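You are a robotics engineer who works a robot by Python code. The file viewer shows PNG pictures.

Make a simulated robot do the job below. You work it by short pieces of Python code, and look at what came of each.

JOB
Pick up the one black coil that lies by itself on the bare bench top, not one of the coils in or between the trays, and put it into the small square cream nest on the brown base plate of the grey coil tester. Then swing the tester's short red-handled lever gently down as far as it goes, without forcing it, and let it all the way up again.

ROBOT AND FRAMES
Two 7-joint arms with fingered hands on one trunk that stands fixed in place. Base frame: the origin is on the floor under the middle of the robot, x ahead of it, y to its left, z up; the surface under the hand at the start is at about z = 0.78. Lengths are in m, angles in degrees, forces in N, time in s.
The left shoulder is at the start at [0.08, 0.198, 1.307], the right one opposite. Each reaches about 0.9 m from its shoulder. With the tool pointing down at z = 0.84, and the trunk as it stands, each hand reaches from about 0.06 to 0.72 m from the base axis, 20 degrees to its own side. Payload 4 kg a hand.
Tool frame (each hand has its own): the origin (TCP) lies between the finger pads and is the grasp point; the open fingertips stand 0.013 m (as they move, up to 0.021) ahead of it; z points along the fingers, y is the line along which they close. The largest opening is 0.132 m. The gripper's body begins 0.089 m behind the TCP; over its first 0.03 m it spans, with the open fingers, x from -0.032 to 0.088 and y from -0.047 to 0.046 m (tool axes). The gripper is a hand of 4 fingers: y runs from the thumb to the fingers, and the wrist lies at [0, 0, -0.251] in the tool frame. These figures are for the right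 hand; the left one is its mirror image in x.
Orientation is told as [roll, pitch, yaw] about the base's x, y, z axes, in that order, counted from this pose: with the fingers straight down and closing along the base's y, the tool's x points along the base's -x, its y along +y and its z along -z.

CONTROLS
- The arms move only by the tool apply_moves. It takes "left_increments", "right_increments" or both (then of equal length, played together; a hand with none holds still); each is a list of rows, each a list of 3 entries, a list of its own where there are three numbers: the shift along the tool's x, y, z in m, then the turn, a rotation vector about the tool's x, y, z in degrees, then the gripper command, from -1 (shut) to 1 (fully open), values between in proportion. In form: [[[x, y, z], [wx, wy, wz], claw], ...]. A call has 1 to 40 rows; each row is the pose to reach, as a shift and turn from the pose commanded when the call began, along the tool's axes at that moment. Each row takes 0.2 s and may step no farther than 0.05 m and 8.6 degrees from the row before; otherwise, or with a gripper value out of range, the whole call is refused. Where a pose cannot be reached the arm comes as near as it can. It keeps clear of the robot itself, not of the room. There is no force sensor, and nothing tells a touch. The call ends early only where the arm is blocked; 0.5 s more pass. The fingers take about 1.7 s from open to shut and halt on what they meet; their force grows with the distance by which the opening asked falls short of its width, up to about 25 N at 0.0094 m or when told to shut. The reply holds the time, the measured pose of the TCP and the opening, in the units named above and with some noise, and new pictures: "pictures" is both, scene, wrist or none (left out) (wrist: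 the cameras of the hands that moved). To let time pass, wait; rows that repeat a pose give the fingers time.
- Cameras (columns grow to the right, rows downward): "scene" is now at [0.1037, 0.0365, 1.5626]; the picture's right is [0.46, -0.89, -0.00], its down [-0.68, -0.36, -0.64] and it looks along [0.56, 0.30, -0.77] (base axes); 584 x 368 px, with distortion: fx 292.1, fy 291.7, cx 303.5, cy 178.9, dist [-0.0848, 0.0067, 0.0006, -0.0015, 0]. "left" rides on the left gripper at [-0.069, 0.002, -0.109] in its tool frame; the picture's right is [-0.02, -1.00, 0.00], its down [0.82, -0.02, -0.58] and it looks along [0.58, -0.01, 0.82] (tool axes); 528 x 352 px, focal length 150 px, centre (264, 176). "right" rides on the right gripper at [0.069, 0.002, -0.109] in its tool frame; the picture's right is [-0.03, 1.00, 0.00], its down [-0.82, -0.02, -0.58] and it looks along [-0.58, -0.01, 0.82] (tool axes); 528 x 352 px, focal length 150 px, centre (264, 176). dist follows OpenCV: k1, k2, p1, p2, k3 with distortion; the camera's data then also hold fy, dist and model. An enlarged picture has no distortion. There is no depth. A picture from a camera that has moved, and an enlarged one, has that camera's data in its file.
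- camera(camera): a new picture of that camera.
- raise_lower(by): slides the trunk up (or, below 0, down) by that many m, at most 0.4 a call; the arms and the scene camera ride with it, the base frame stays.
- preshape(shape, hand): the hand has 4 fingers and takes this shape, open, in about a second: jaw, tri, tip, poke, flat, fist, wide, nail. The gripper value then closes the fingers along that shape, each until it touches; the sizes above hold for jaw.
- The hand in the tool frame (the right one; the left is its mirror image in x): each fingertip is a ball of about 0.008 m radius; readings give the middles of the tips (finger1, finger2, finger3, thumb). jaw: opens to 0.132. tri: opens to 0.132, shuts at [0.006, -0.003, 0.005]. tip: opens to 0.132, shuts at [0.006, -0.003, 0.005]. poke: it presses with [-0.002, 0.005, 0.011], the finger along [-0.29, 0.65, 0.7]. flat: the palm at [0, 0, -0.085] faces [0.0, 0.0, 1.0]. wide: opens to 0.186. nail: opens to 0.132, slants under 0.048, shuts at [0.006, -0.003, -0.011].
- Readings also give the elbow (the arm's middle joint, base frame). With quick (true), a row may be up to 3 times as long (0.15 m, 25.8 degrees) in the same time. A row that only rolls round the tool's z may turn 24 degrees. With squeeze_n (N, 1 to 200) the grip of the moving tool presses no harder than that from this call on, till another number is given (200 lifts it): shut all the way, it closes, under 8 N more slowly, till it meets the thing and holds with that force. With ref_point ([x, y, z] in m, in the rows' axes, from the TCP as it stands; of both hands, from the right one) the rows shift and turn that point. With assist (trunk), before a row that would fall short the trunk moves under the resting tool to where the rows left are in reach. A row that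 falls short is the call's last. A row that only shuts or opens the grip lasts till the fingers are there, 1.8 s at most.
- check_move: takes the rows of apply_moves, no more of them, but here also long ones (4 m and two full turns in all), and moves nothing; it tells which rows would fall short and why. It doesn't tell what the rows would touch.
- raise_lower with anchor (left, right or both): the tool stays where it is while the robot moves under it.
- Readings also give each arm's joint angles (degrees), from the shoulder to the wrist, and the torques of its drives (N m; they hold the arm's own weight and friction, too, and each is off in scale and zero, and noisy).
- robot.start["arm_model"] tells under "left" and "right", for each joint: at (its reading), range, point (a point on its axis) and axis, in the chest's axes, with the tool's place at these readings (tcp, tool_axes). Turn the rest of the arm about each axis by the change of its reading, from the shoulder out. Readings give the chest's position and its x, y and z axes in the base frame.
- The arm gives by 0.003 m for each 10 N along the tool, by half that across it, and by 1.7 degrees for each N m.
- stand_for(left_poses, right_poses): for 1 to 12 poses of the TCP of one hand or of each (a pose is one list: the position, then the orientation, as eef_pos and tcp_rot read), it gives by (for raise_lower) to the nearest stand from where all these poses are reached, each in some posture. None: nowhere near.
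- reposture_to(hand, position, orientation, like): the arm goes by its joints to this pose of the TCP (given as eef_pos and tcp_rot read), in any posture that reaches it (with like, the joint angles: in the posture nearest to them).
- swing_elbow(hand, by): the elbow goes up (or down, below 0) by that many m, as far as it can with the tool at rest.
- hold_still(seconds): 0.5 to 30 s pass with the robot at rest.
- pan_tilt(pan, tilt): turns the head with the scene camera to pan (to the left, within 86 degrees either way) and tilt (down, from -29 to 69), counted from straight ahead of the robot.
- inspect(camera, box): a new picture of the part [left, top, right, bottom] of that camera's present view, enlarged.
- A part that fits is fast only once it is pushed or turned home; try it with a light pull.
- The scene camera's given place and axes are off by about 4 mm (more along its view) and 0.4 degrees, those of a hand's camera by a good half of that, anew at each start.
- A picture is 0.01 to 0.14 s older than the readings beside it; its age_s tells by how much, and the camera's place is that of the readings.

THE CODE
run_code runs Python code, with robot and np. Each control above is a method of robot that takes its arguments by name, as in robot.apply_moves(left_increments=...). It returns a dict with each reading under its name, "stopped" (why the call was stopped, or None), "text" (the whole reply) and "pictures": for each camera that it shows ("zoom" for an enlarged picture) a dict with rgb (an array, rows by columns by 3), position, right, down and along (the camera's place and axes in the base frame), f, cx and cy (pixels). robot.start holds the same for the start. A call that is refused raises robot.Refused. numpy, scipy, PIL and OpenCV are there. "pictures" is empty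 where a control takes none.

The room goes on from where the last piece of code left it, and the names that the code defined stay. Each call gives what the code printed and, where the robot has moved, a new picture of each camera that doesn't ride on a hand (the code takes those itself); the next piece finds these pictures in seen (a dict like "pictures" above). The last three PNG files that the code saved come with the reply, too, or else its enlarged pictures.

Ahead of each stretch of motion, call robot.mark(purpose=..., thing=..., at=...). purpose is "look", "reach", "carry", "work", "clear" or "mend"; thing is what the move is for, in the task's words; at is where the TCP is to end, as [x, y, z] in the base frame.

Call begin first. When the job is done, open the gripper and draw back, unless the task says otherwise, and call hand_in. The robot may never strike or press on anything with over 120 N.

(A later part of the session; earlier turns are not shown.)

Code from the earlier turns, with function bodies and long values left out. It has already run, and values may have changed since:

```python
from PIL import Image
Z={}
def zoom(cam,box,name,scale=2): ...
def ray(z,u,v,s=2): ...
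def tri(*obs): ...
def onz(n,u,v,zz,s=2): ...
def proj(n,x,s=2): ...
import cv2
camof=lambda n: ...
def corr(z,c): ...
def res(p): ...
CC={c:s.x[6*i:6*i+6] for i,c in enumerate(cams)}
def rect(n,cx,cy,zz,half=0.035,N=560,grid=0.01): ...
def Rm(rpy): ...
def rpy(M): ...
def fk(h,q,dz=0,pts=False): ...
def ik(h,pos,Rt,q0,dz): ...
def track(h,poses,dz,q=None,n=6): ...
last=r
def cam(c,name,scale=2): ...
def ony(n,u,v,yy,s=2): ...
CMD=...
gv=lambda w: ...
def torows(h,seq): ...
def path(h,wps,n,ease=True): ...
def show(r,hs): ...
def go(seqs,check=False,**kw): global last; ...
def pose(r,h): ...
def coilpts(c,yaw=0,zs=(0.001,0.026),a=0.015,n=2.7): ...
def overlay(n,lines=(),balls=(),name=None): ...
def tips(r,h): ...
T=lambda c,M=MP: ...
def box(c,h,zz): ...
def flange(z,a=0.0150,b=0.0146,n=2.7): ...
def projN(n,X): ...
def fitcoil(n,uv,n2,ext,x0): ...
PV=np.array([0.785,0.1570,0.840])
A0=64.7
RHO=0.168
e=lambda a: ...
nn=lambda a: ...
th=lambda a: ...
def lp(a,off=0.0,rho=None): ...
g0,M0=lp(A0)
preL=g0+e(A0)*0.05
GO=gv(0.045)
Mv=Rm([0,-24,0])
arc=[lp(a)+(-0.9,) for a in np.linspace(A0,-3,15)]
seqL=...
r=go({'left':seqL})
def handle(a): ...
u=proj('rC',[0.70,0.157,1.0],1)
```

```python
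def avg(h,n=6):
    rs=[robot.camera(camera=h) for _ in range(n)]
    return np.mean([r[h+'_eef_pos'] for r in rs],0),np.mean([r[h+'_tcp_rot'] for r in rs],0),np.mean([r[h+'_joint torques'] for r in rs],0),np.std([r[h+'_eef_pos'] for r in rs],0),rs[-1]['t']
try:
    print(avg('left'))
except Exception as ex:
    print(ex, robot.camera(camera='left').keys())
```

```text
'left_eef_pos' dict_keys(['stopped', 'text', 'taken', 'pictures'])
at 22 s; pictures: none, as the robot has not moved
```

```python
GC=gv(0.002)
g0,M0=lp(A0,0.0015)
seq=path('left',[(g0,M0,gv(0.026))],4)+[(g0,M0,GC)]
r=go({'left':seq},squeeze_n=10)
zoom('left',[200,115,330,215],'l3');overlay('l3',handle(A0),tips(r,'left'))
zoom('scene',[345,65,425,165],'s8');Z['s8']=corr(Z['s8'],CC['scene'])
```

```text
t 24.4 stopped None
left [0.709, 0.1554, 0.9996] [-0.1, -33.1, 0.2] cmd [0.7118 0.157  0.9967] [  0. -33.   0.] gap 0.0004 
 tips [[-0.0179, 0.0061, 0.0051], [0.0188, 0.0053, 0.0045], [0.0184, -0.0042, 0.0044], [-0.0176, -0.0049, 0.0049]] 
 q [-4.9, 27.4, 67.1, 38.4, 40.4, -123.9, 136.9] 
 tq [-0.48, 15.89, 11.02, 7.55, -0.07, 0.44, 0.14] chest z 1.1299
l3 {'f': 528.4, 'cx': 260.5, 'cy': 214.7} (528, 352)
s8 {'f': 1048.8, 'cx': -8.0, 'cy': 422.3} (584, 372)
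at 24 s; pictures: scene, l3.png, l3_o.png, s8.png
```

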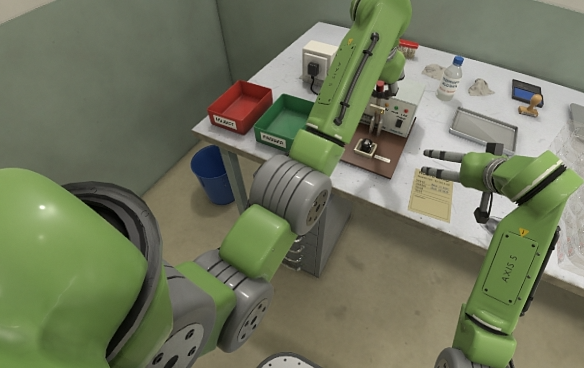

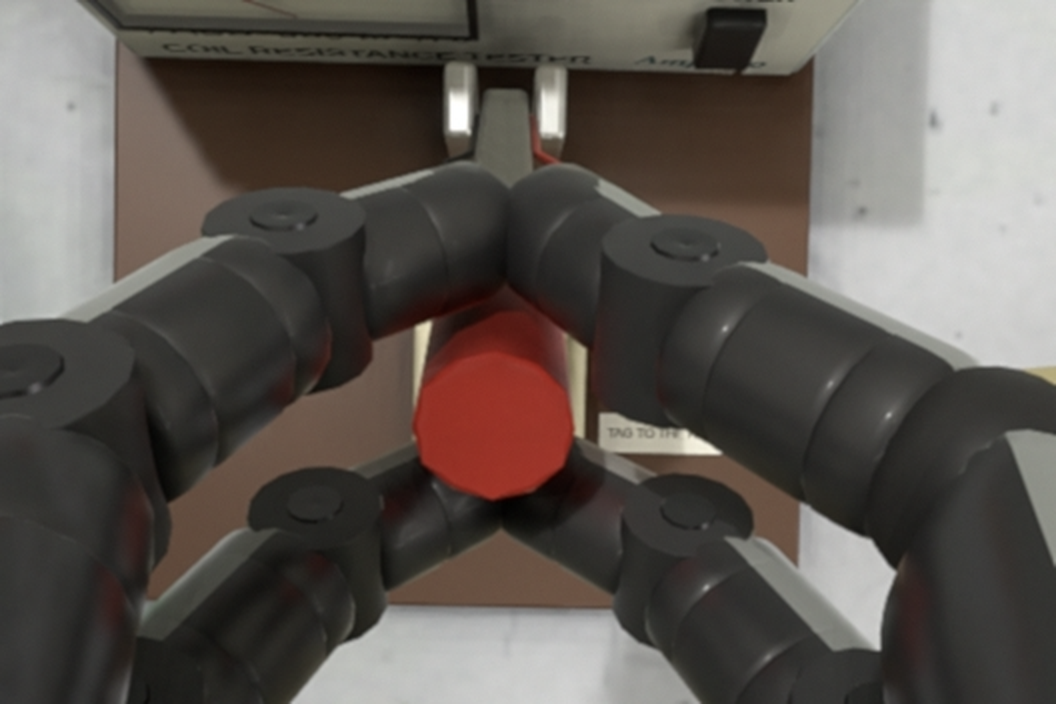

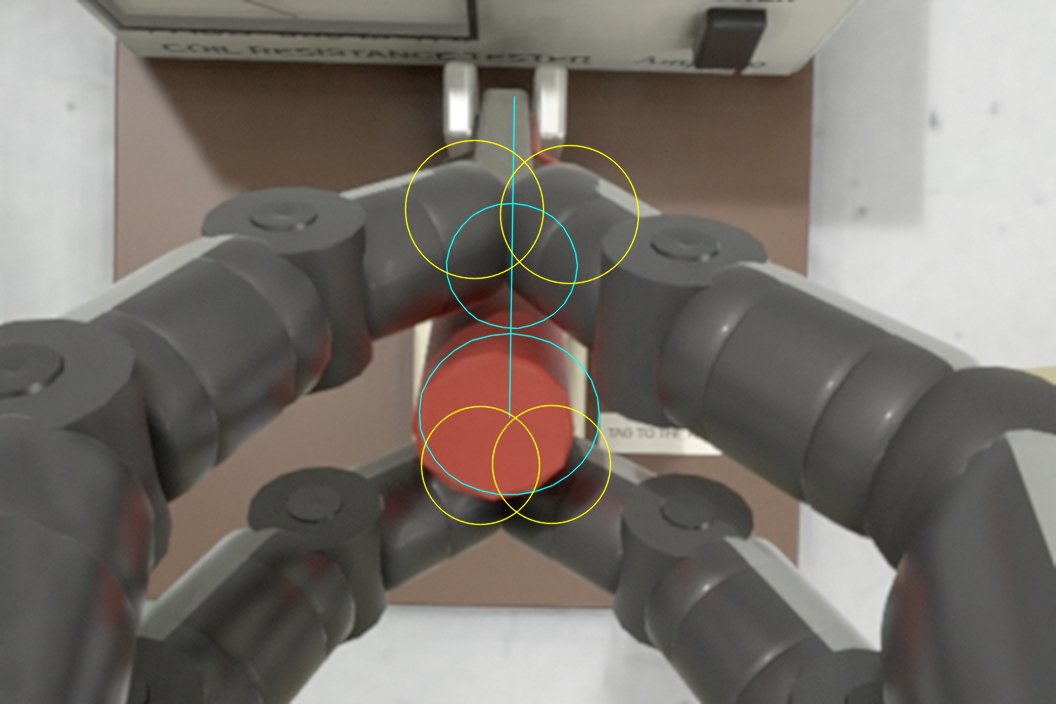

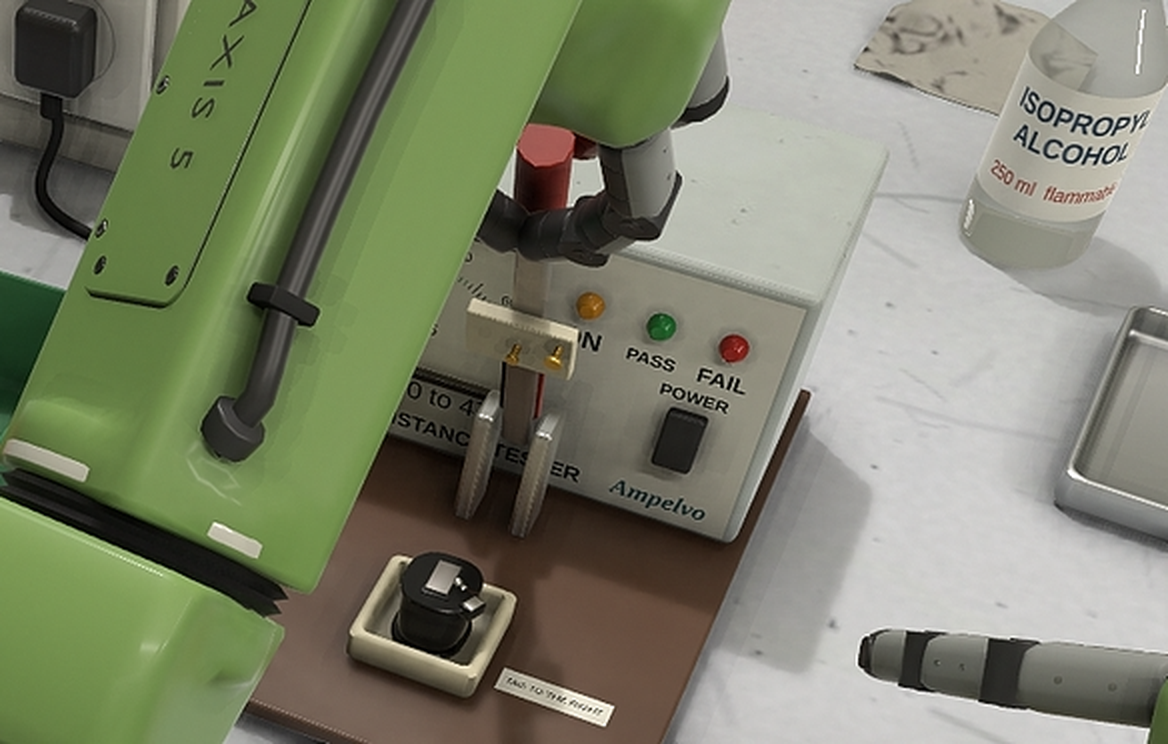

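```python
CMD['left'][0]=CMD['left'][0]+np.array([-0.0022,-0.0004,0.002])
def arcrows(a0,a1,n,g=None):
    t=np.arange(1,n+1)/n;s=0.6*(3*t**2-2*t**3)+0.4*t
    return [lp(a0+(a1-a0)*x)+(GC if g is None else g,) for x in s]
robot.mark(purpose='work',thing='red-handled lever',at=lp(0)[0].round(3).tolist())
LOG=[]
def look(tag):
    zoom('left',[200,60,330,215],'l'+tag)
    zoom('right',[325,95,430,165],'r'+tag)
    zoom('scene',[335,100,415,190],'s'+tag);Z['s'+tag]=corr(Z['s'+tag],CC['scene'])
r=go({'left':arcrows(A0-0.8,6,17)});LOG.append((6,r))
look('D1')
```

```text
t 28.2 stopped None
left [0.6145, 0.1561, 0.859] [0.7, -74.0, -0.6] cmd [0.6131 0.157  0.859 ] [  0.  -73.8   0. ] gap 0.0004 
 tips [[-0.0179, 0.0061, 0.0051], [0.0188, 0.0053, 0.0045], [0.0184, -0.0042, 0.0044], [-0.0182, -0.0065, 0.0064]] 
 q [-8.1, -30.0, 47.6, 97.5, 0.8, -48.6, 113.8] 
 tq [-0.21, 4.88, 9.23, 8.48, -0.04, 0.66, 0.14] chest z 1.1267
lD1 {'f': 340.9, 'cx': 261.7, 'cy': 263.4} (528, 352)
rD1 {'f': 754.8, 'cx': -306.7, 'cy': 407.3} (528, 352)
sD1 {'f': 1182.8, 'cx': -2.7, 'cy': 326.6} (584, 372)
at 28 s; pictures: scene, lD1.png, rD1.png, sD1.png
```

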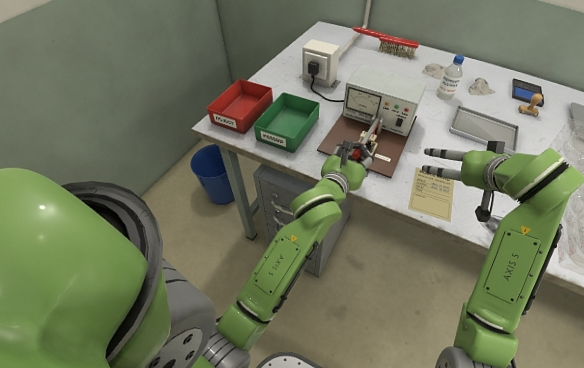

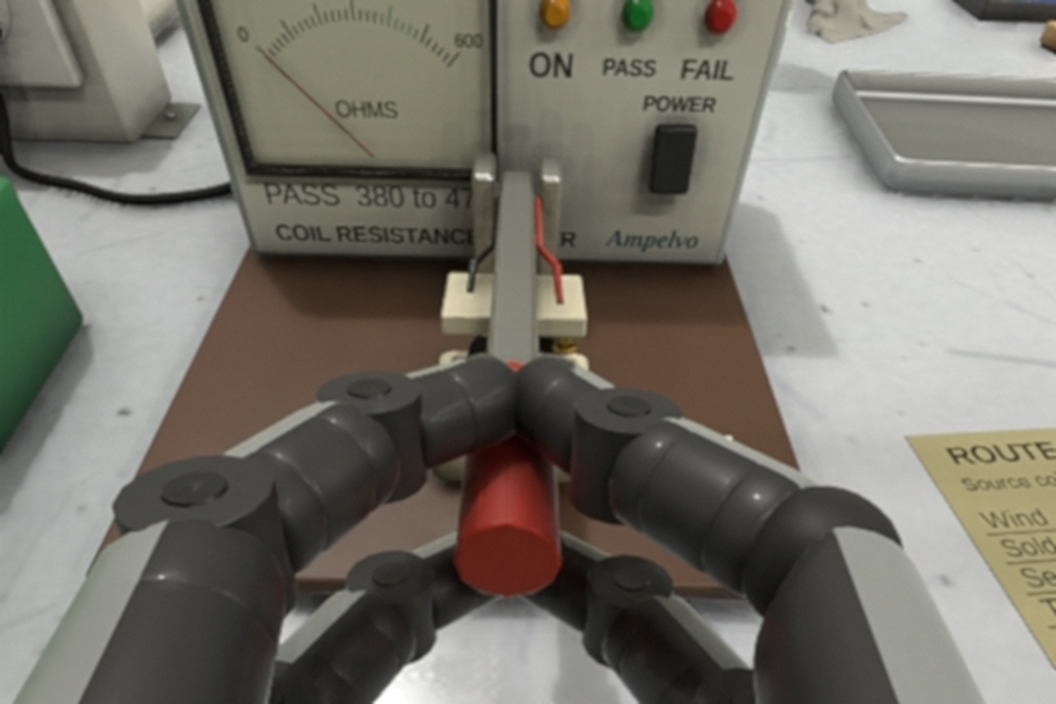

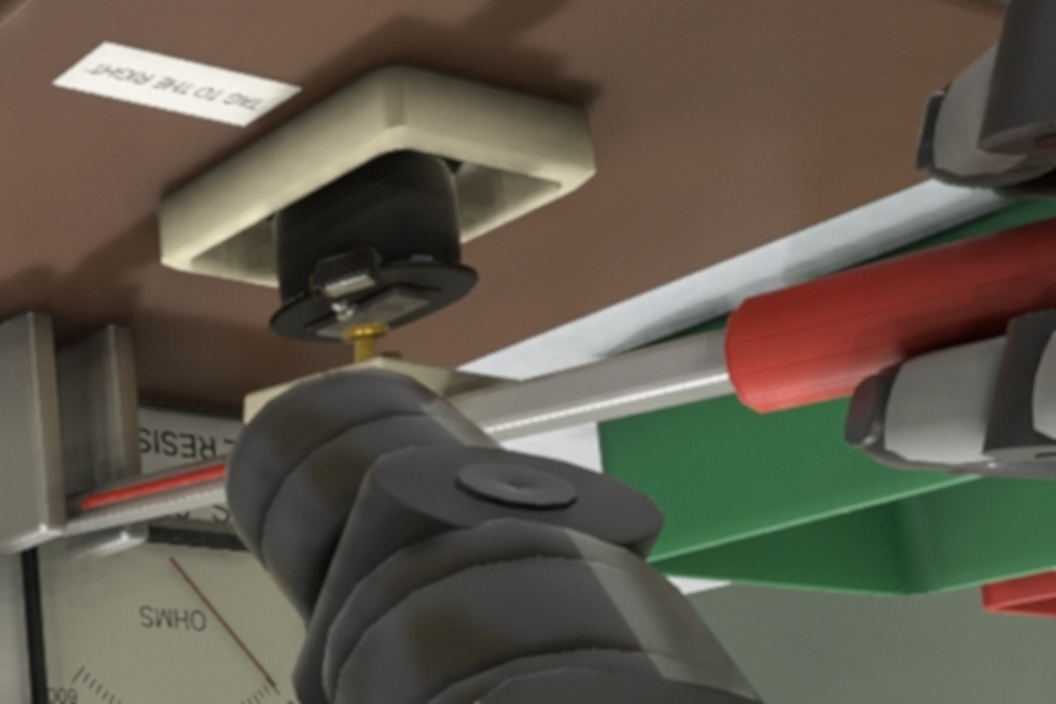

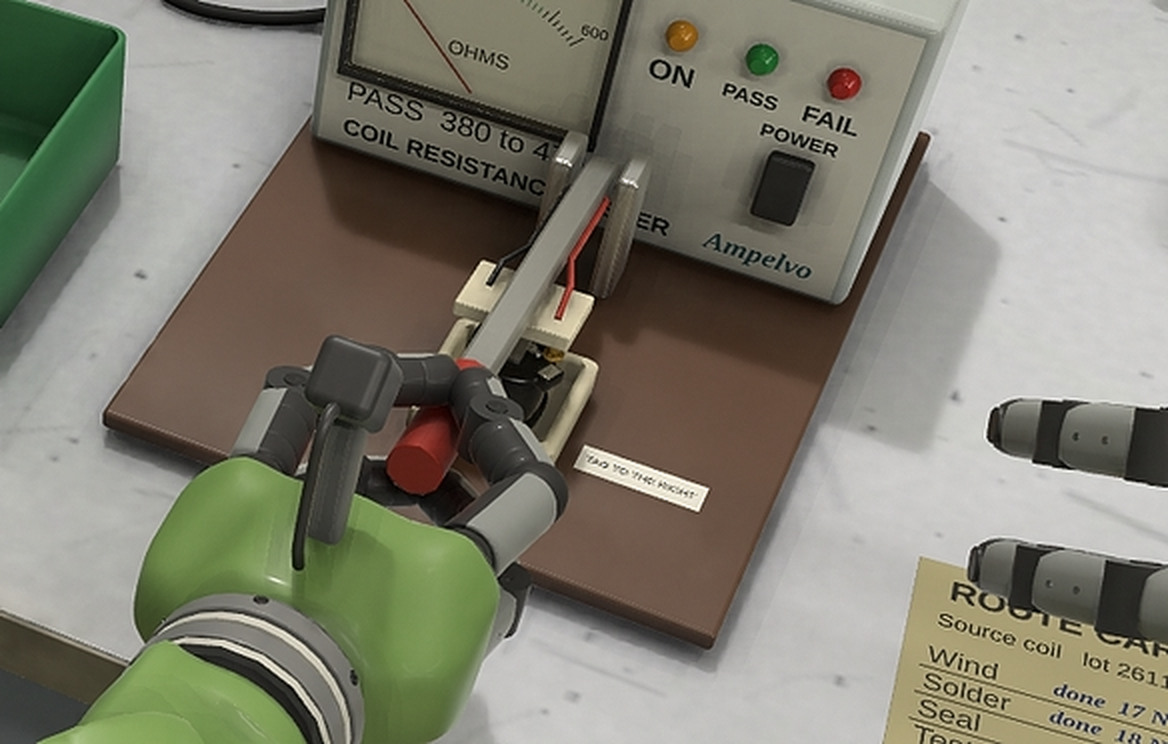

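```python
pin=ony('rD1',366,327,0.1421);tagp=ony('rD1',347,285,0.1421);print(pin,tagp)
gap=pin[2]-tagp[2];da=np.degrees(gap/0.089);print(gap,da)
a1=6-da+0.2
r=go({'left':arcrows(6,a1,7)});LOG.append((a1,r));print(a1)
look('D2')
```

```text
[0.6913 0.1421 0.8331] [0.6941 0.1421 0.8239]
0.009199999999999986 5.922709792363557
t 30.0 stopped None
left [0.6113, 0.1562, 0.843] [1.1, -77.9, -1.2] cmd [0.6121 0.157  0.8419] [  0.  -77.8   0. ] gap 0.0004 
 tips [[-0.0179, 0.0061, 0.0051], [0.0188, 0.0053, 0.0045], [0.0184, -0.0042, 0.0044], [-0.0182, -0.0065, 0.0064]] 
 q [-8.1, -30.2, 43.1, 97.1, -5.0, -38.4, 113.9] 
 tq [-0.69, 4.99, 8.62, 8.91, -0.21, 0.75, 0.12] chest z 1.1267
0.2772902076364428
lD2 {'f': 340.9, 'cx': 261.7, 'cy': 263.4} (528, 352)
rD2 {'f': 754.8, 'cx': -306.7, 'cy': 407.3} (528, 352)
sD2 {'f': 1182.8, 'cx': -2.7, 'cy': 326.6} (584, 372)
at 30 s; pictures: scene, lD2.png, rD2.png, sD2.png
```

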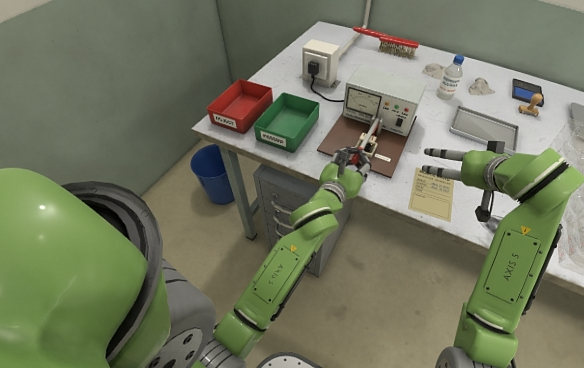

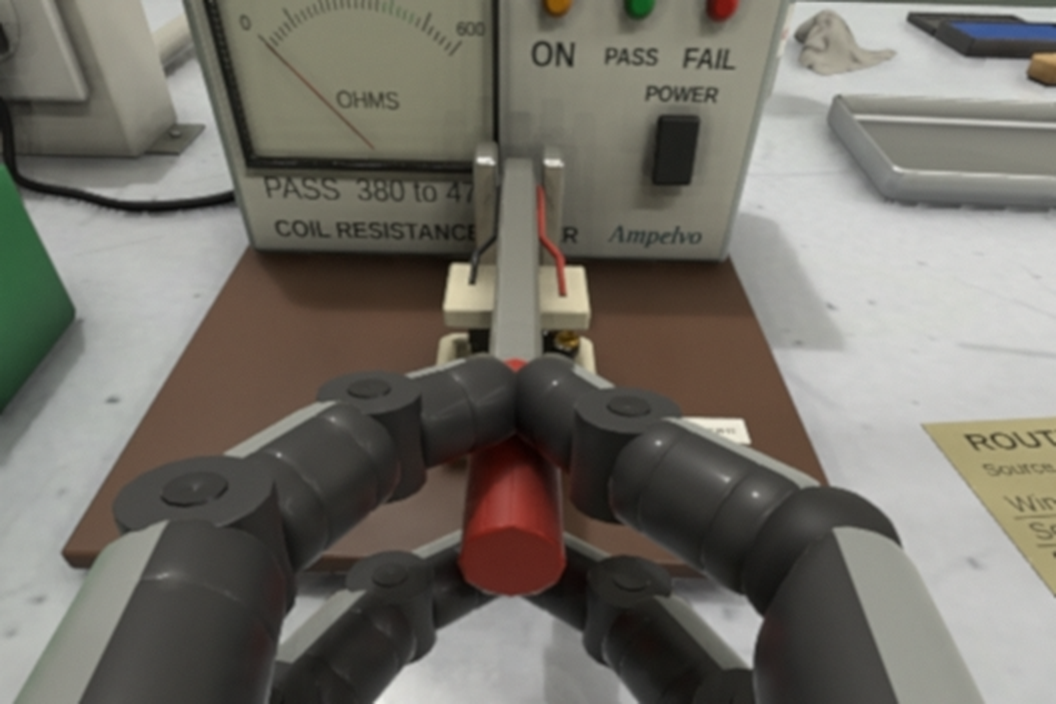

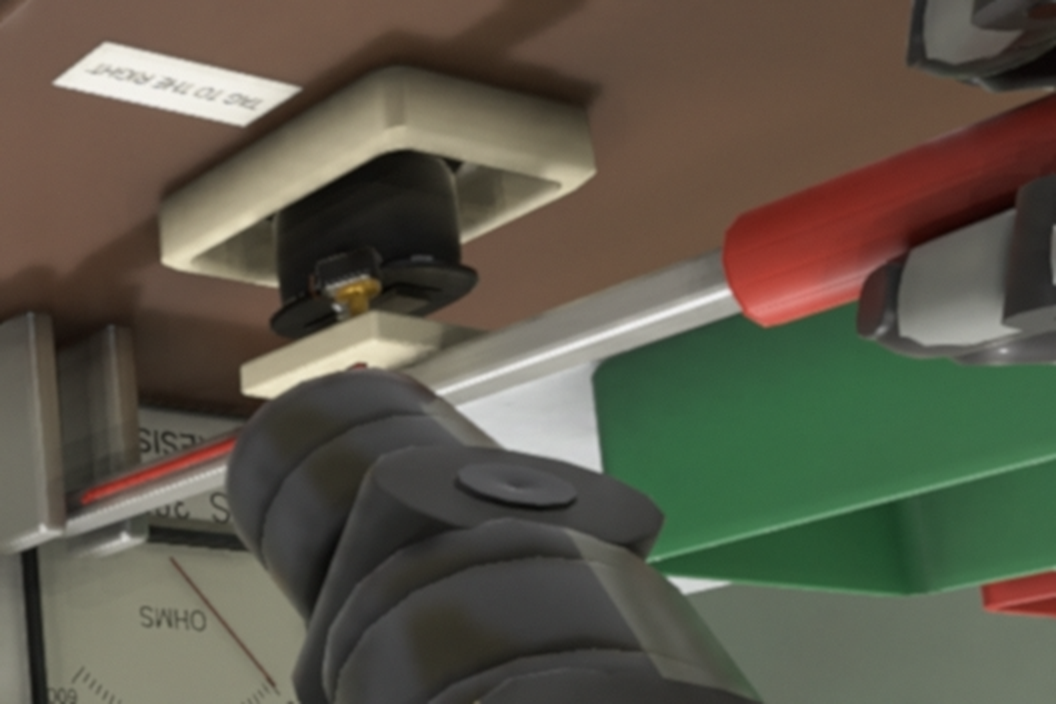

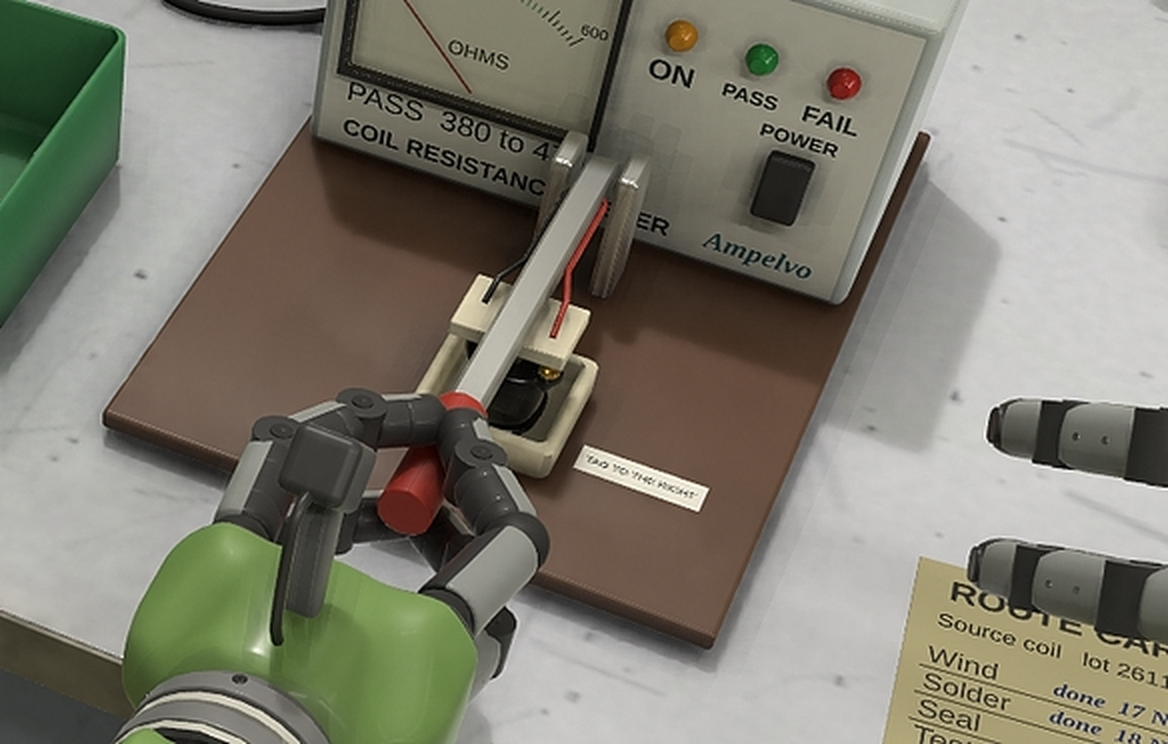

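```python
def shift(a,b,bx=(690,190,800,345),pad=45):
    A=np.array(Image.open(a+'.png').convert('RGB')).astype('f4');B=np.array(Image.open(b+'.png').convert('RGB')).astype('f4')
    f=lambda I:np.clip((I[...,0]-I[...,1])/(I.sum(2)+30)*3-0.45,0,0.4).astype('f4')
    A,B=f(A),f(B);x0,y0,x1,y1=bx
    m=cv2.matchTemplate(B[y0-pad:y1+pad,x0-pad:x1+pad],A[y0:y1,x0:x1],cv2.TM_SQDIFF)
    j,i=np.unravel_index(m.argmin(),m.shape);s=lambda a,b,c:0.5*(a-c)/(a-2*b+c)
    return round(i-pad+s(m[j,i-1],m[j,i],m[j,i+1]),1),round(j-pad+s(m[j-1,i],m[j,i],m[j+1,i]),1)
a2=a1-1.0
r=go({'left':arcrows(a1,a2,3)});LOG.append((a2,r))
look('D3');print('handle shift px (15 per degree)',shift('rD2','rD3'))
```

```text
t 30.8 stopped None
left [0.6121, 0.1579, 0.8369] [0.1, -78.6, -0.1] cmd [0.6121 0.157  0.8389] [  0.  -78.5   0. ] gap 0.0004 
 tips [[-0.0179, 0.0061, 0.0051], [0.0188, 0.0053, 0.0045], [0.0184, -0.0042, 0.0044], [-0.019, -0.0061, 0.0061]] 
 q [-8.0, -30.0, 42.1, 96.7, -6.1, -36.2, 114.0] 
 tq [-0.47, 4.96, 8.27, 8.09, -0.26, 0.63, 0.17] chest z 1.1267
lD3 {'f': 340.9, 'cx': 261.7, 'cy': 263.4} (528, 352)
rD3 {'f': 754.8, 'cx': -306.7, 'cy': 407.3} (528, 352)
sD3 {'f': 1182.8, 'cx': -2.7, 'cy': 326.6} (584, 372)
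handle shift px (15 per degree) (np.float64(-2.2), np.float64(-27.0))
at 31 s; pictures: scene, lD3.png, rD3.png, sD3.png
```

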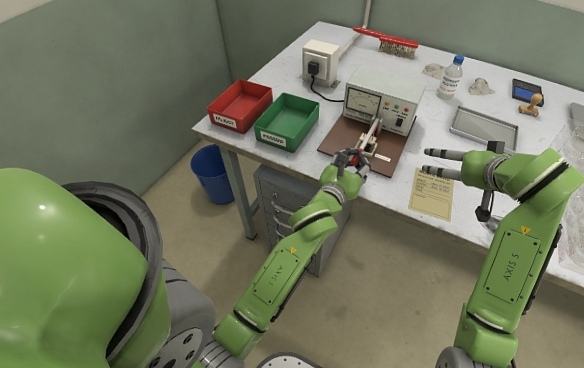

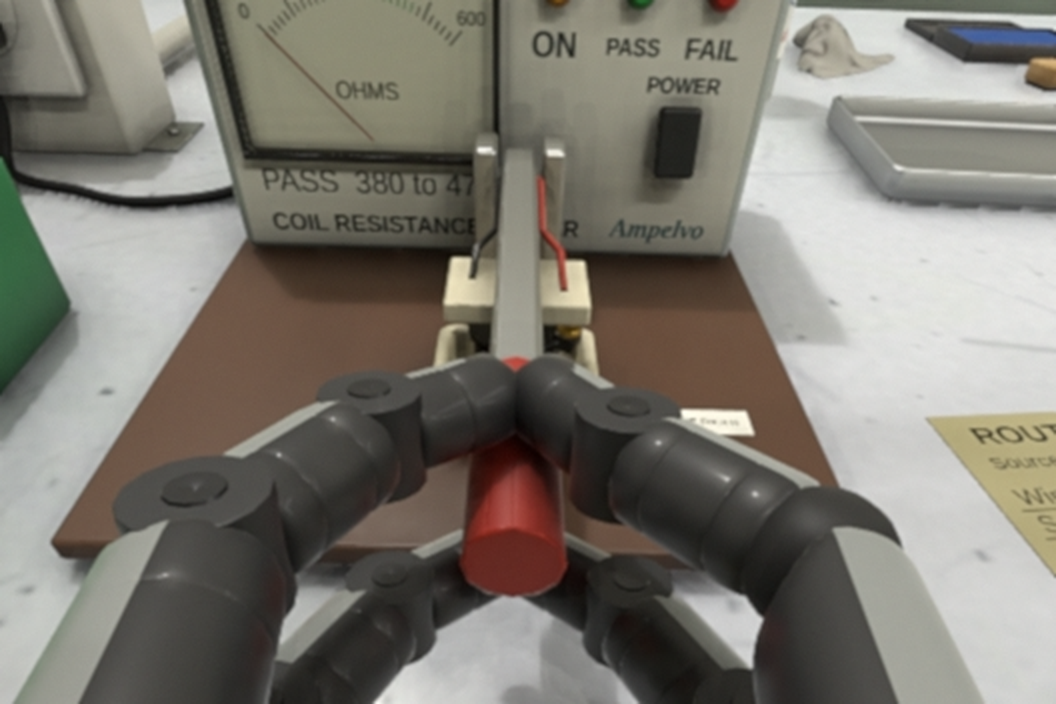

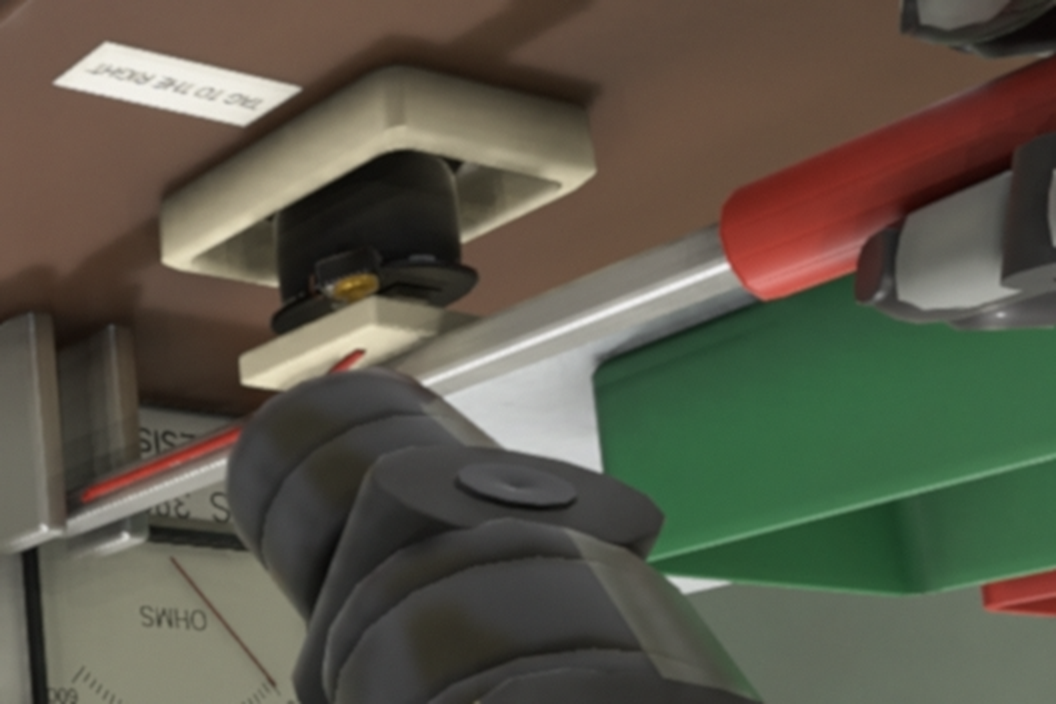

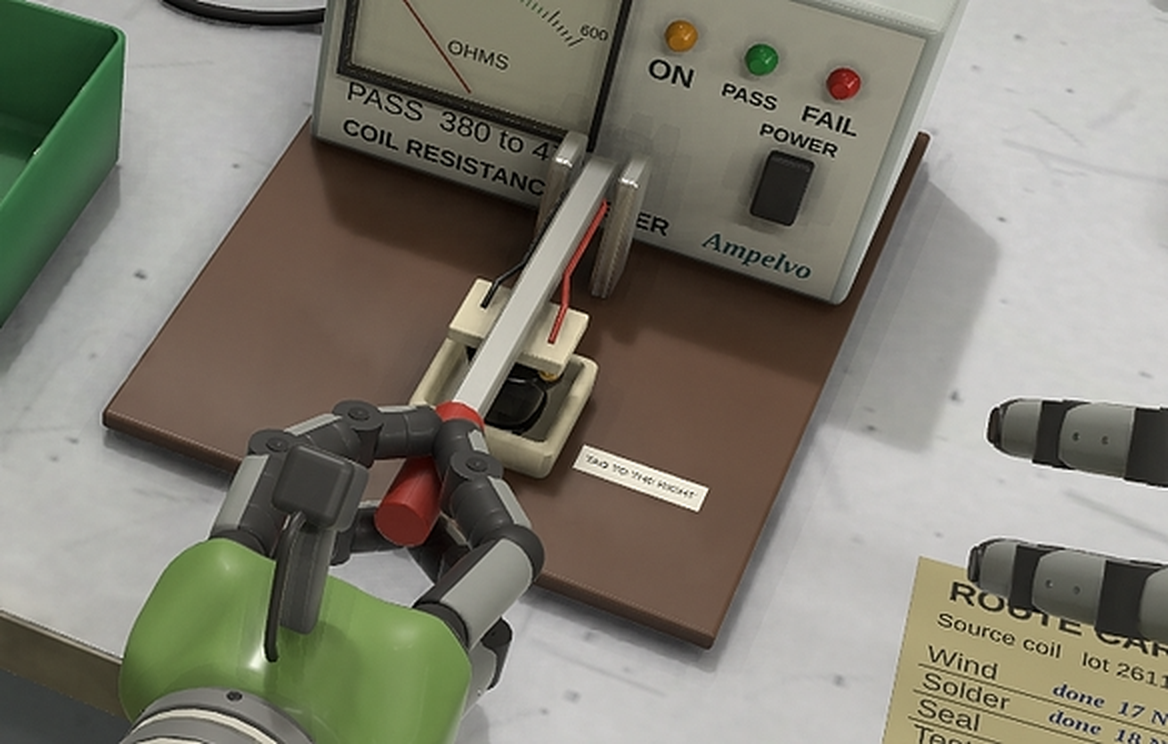

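```python
a3=a2-0.9
r=go({'left':arcrows(a2,a3,3)});LOG.append((a3,r))
look('D4');print('handle shift px (15 per degree)',shift('rD3','rD4',(690,165,800,320)))
```

```text
t 31.7 stopped None
left [0.6121, 0.1577, 0.8353] [1.5, -79.0, -1.4] cmd [0.6122 0.157  0.8362] [  0.  -79.1   0. ] gap 0.0004 
 tips [[-0.0179, 0.0061, 0.0051], [0.0188, 0.0053, 0.0045], [0.0184, -0.0042, 0.0044], [-0.0183, -0.0057, 0.005]] 
 q [-8.2, -29.9, 41.5, 96.6, -7.4, -35.0, 114.5] 
 tq [-0.84, 4.9, 7.85, 7.97, -0.14, 0.64, 0.17] chest z 1.1267
lD4 {'f': 340.9, 'cx': 261.7, 'cy': 263.4} (528, 352)
rD4 {'f': 754.8, 'cx': -306.7, 'cy': 407.3} (528, 352)
sD4 {'f': 1182.8, 'cx': -2.7, 'cy': 326.6} (584, 372)
handle shift px (15 per degree) (np.float64(-1.9), np.float64(-11.7))
at 32 s; pictures: scene, lD4.png, rD4.png, sD4.png
```

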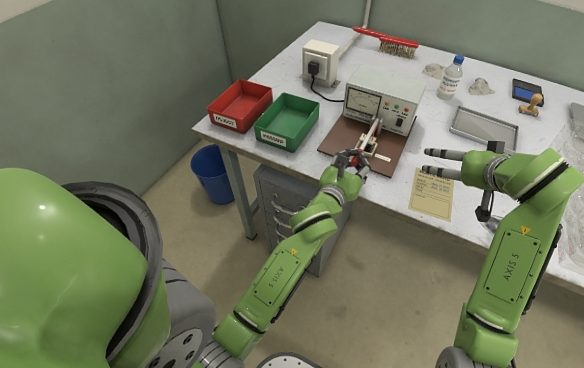

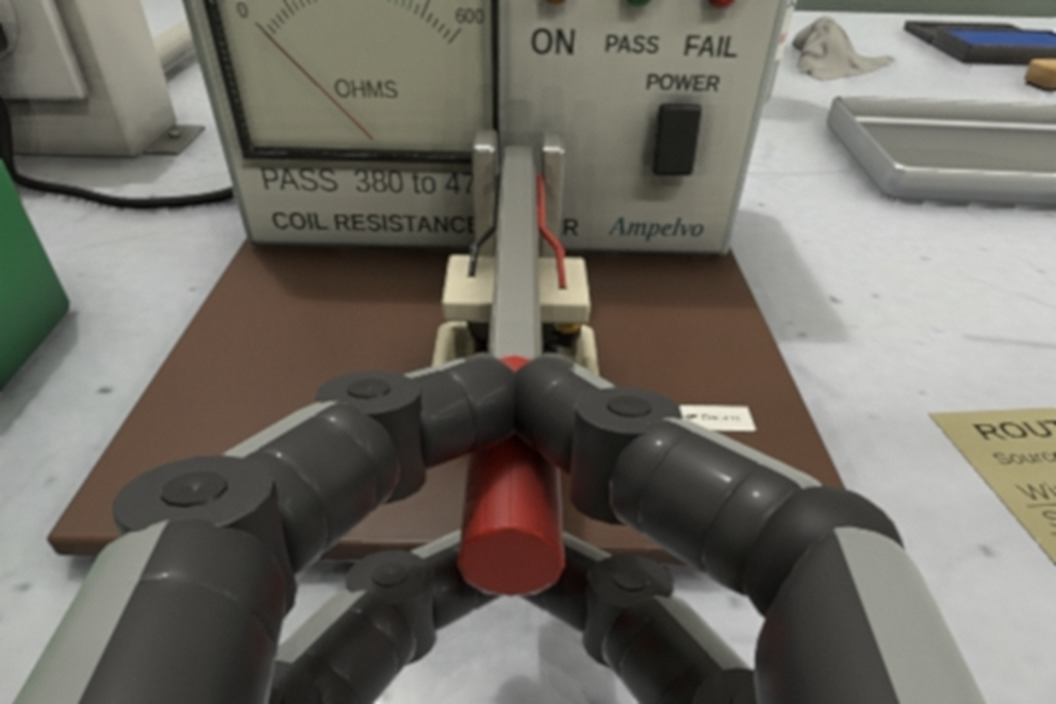

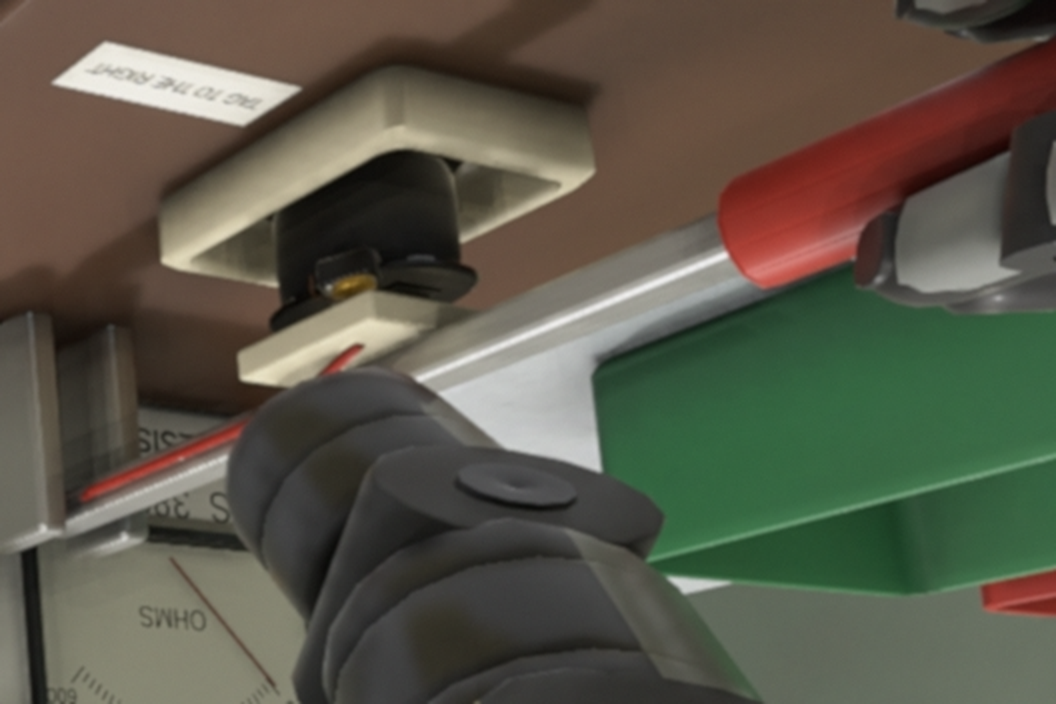

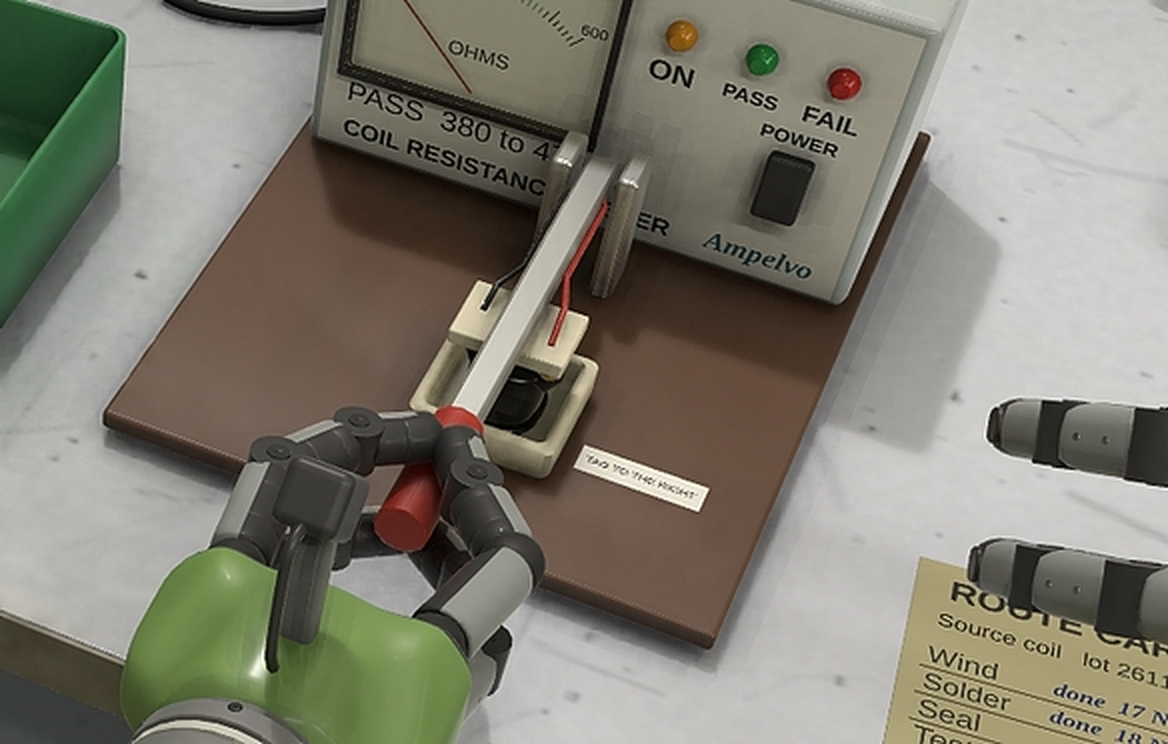

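```python
a4=a3-0.9
r=go({'left':arcrows(a3,a4,3)});LOG.append((a4,r))
look('D5');print('handle shift px (15 per degree)',shift('rD4','rD5',(690,155,800,310)))
```

```text
t 32.8 stopped None
left [0.613, 0.158, 0.8327] [0.4, -79.7, -0.4] cmd [0.6122 0.157  0.8335] [  0.  -79.8   0. ] gap 0.0004 
 tips [[-0.0179, 0.0061, 0.0051], [0.0188, 0.0053, 0.0045], [0.0184, -0.0042, 0.0044], [-0.0183, -0.0044, 0.0054]] 
 q [-8.0, -29.6, 40.6, 96.2, -8.3, -33.1, 114.6] 
 tq [-0.27, 4.44, 7.55, 7.5, -0.19, 0.38, 0.16] chest z 1.1267
lD5 {'f': 340.9, 'cx': 261.7, 'cy': 263.4} (528, 352)
rD5 {'f': 754.8, 'cx': -306.7, 'cy': 407.3} (528, 352)
sD5 {'f': 1182.8, 'cx': -2.7, 'cy': 326.6} (584, 372)
handle shift px (15 per degree) (np.float64(-2.2), np.float64(-14.8))
at 33 s; pictures: scene, lD5.png, rD5.png, sD5.png
```

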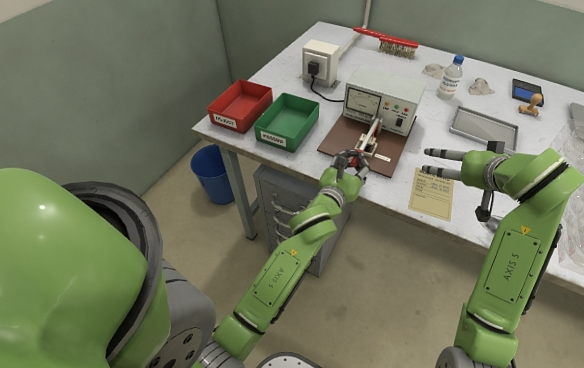

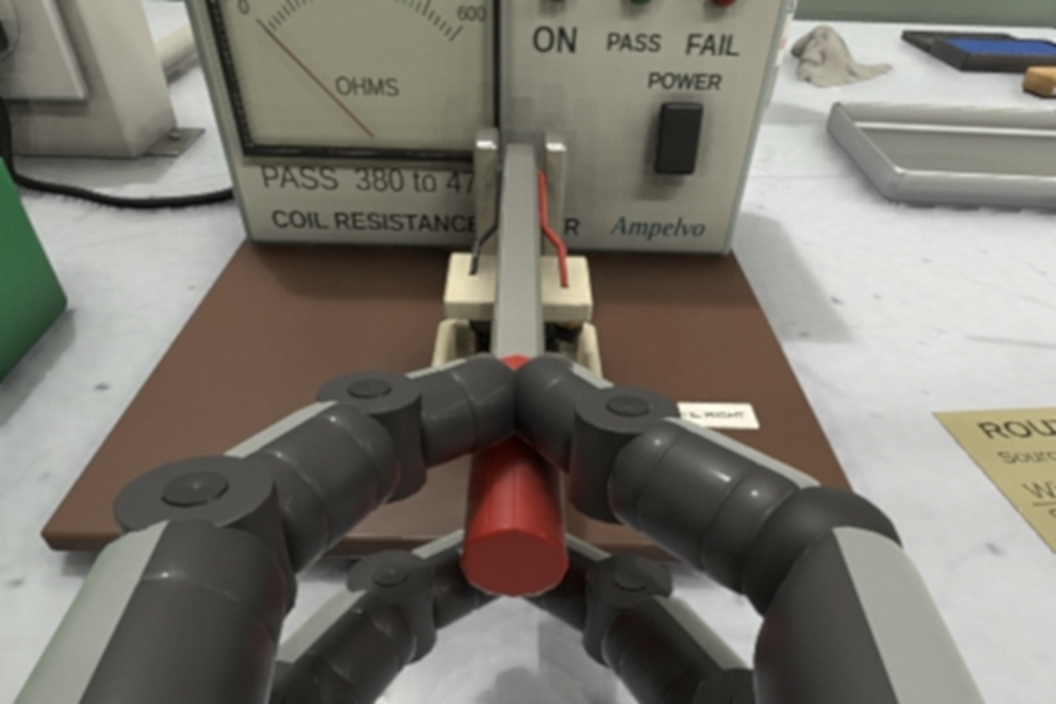

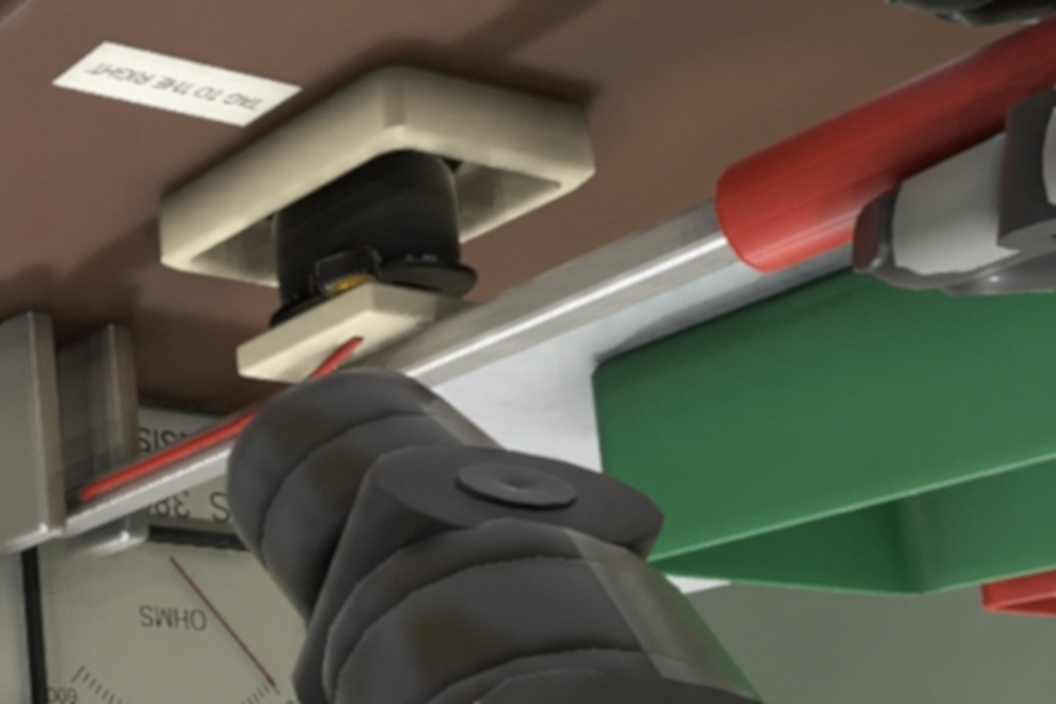

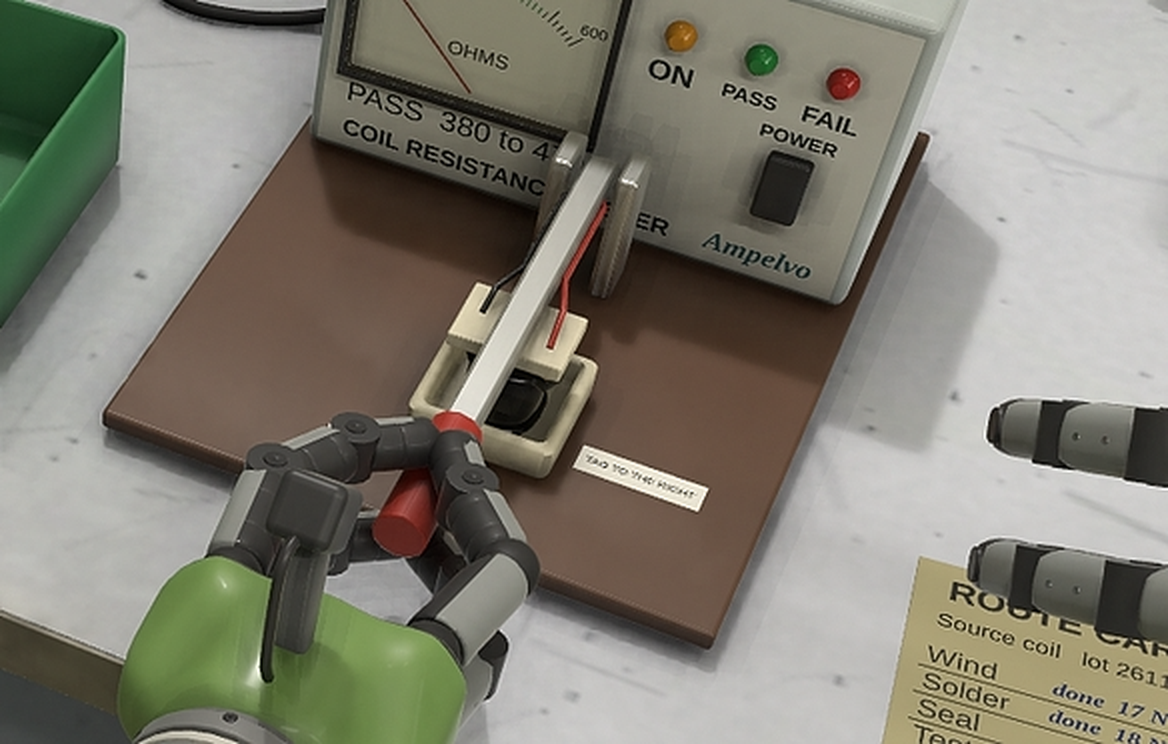

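```python
a5=a4-0.8
r=go({'left':arcrows(a4,a5,3)});LOG.append((a5,r))
look('D6');print('handle shift px (15 per degree)',shift('rD5','rD6',(690,140,800,295)))
```

```text
t 33.6 stopped None
left [0.6114, 0.1589, 0.8316] [-0.9, -80.6, 0.9] cmd [0.6124 0.157  0.8311] [  0.  -80.3   0. ] gap 0.0004 
 tips [[-0.0179, 0.0061, 0.0051], [0.0188, 0.0053, 0.0045], [0.0184, -0.0042, 0.0044], [-0.0183, -0.0044, 0.0054]] 
 q [-8.1, -29.4, 39.8, 96.1, -9.9, -31.4, 115.5] 
 tq [-0.85, 3.23, 5.99, 5.98, 0.06, -0.01, 0.14] chest z 1.1268
lD6 {'f': 340.9, 'cx': 261.7, 'cy': 263.4} (528, 352)
rD6 {'f': 754.8, 'cx': -306.7, 'cy': 407.3} (528, 352)
sD6 {'f': 1182.8, 'cx': -2.7, 'cy': 326.6} (584, 372)
handle shift px (15 per degree) (np.float64(-1.4), np.float64(-1.7))
at 34 s; pictures: scene, lD6.png, rD6.png, sD6.png
```

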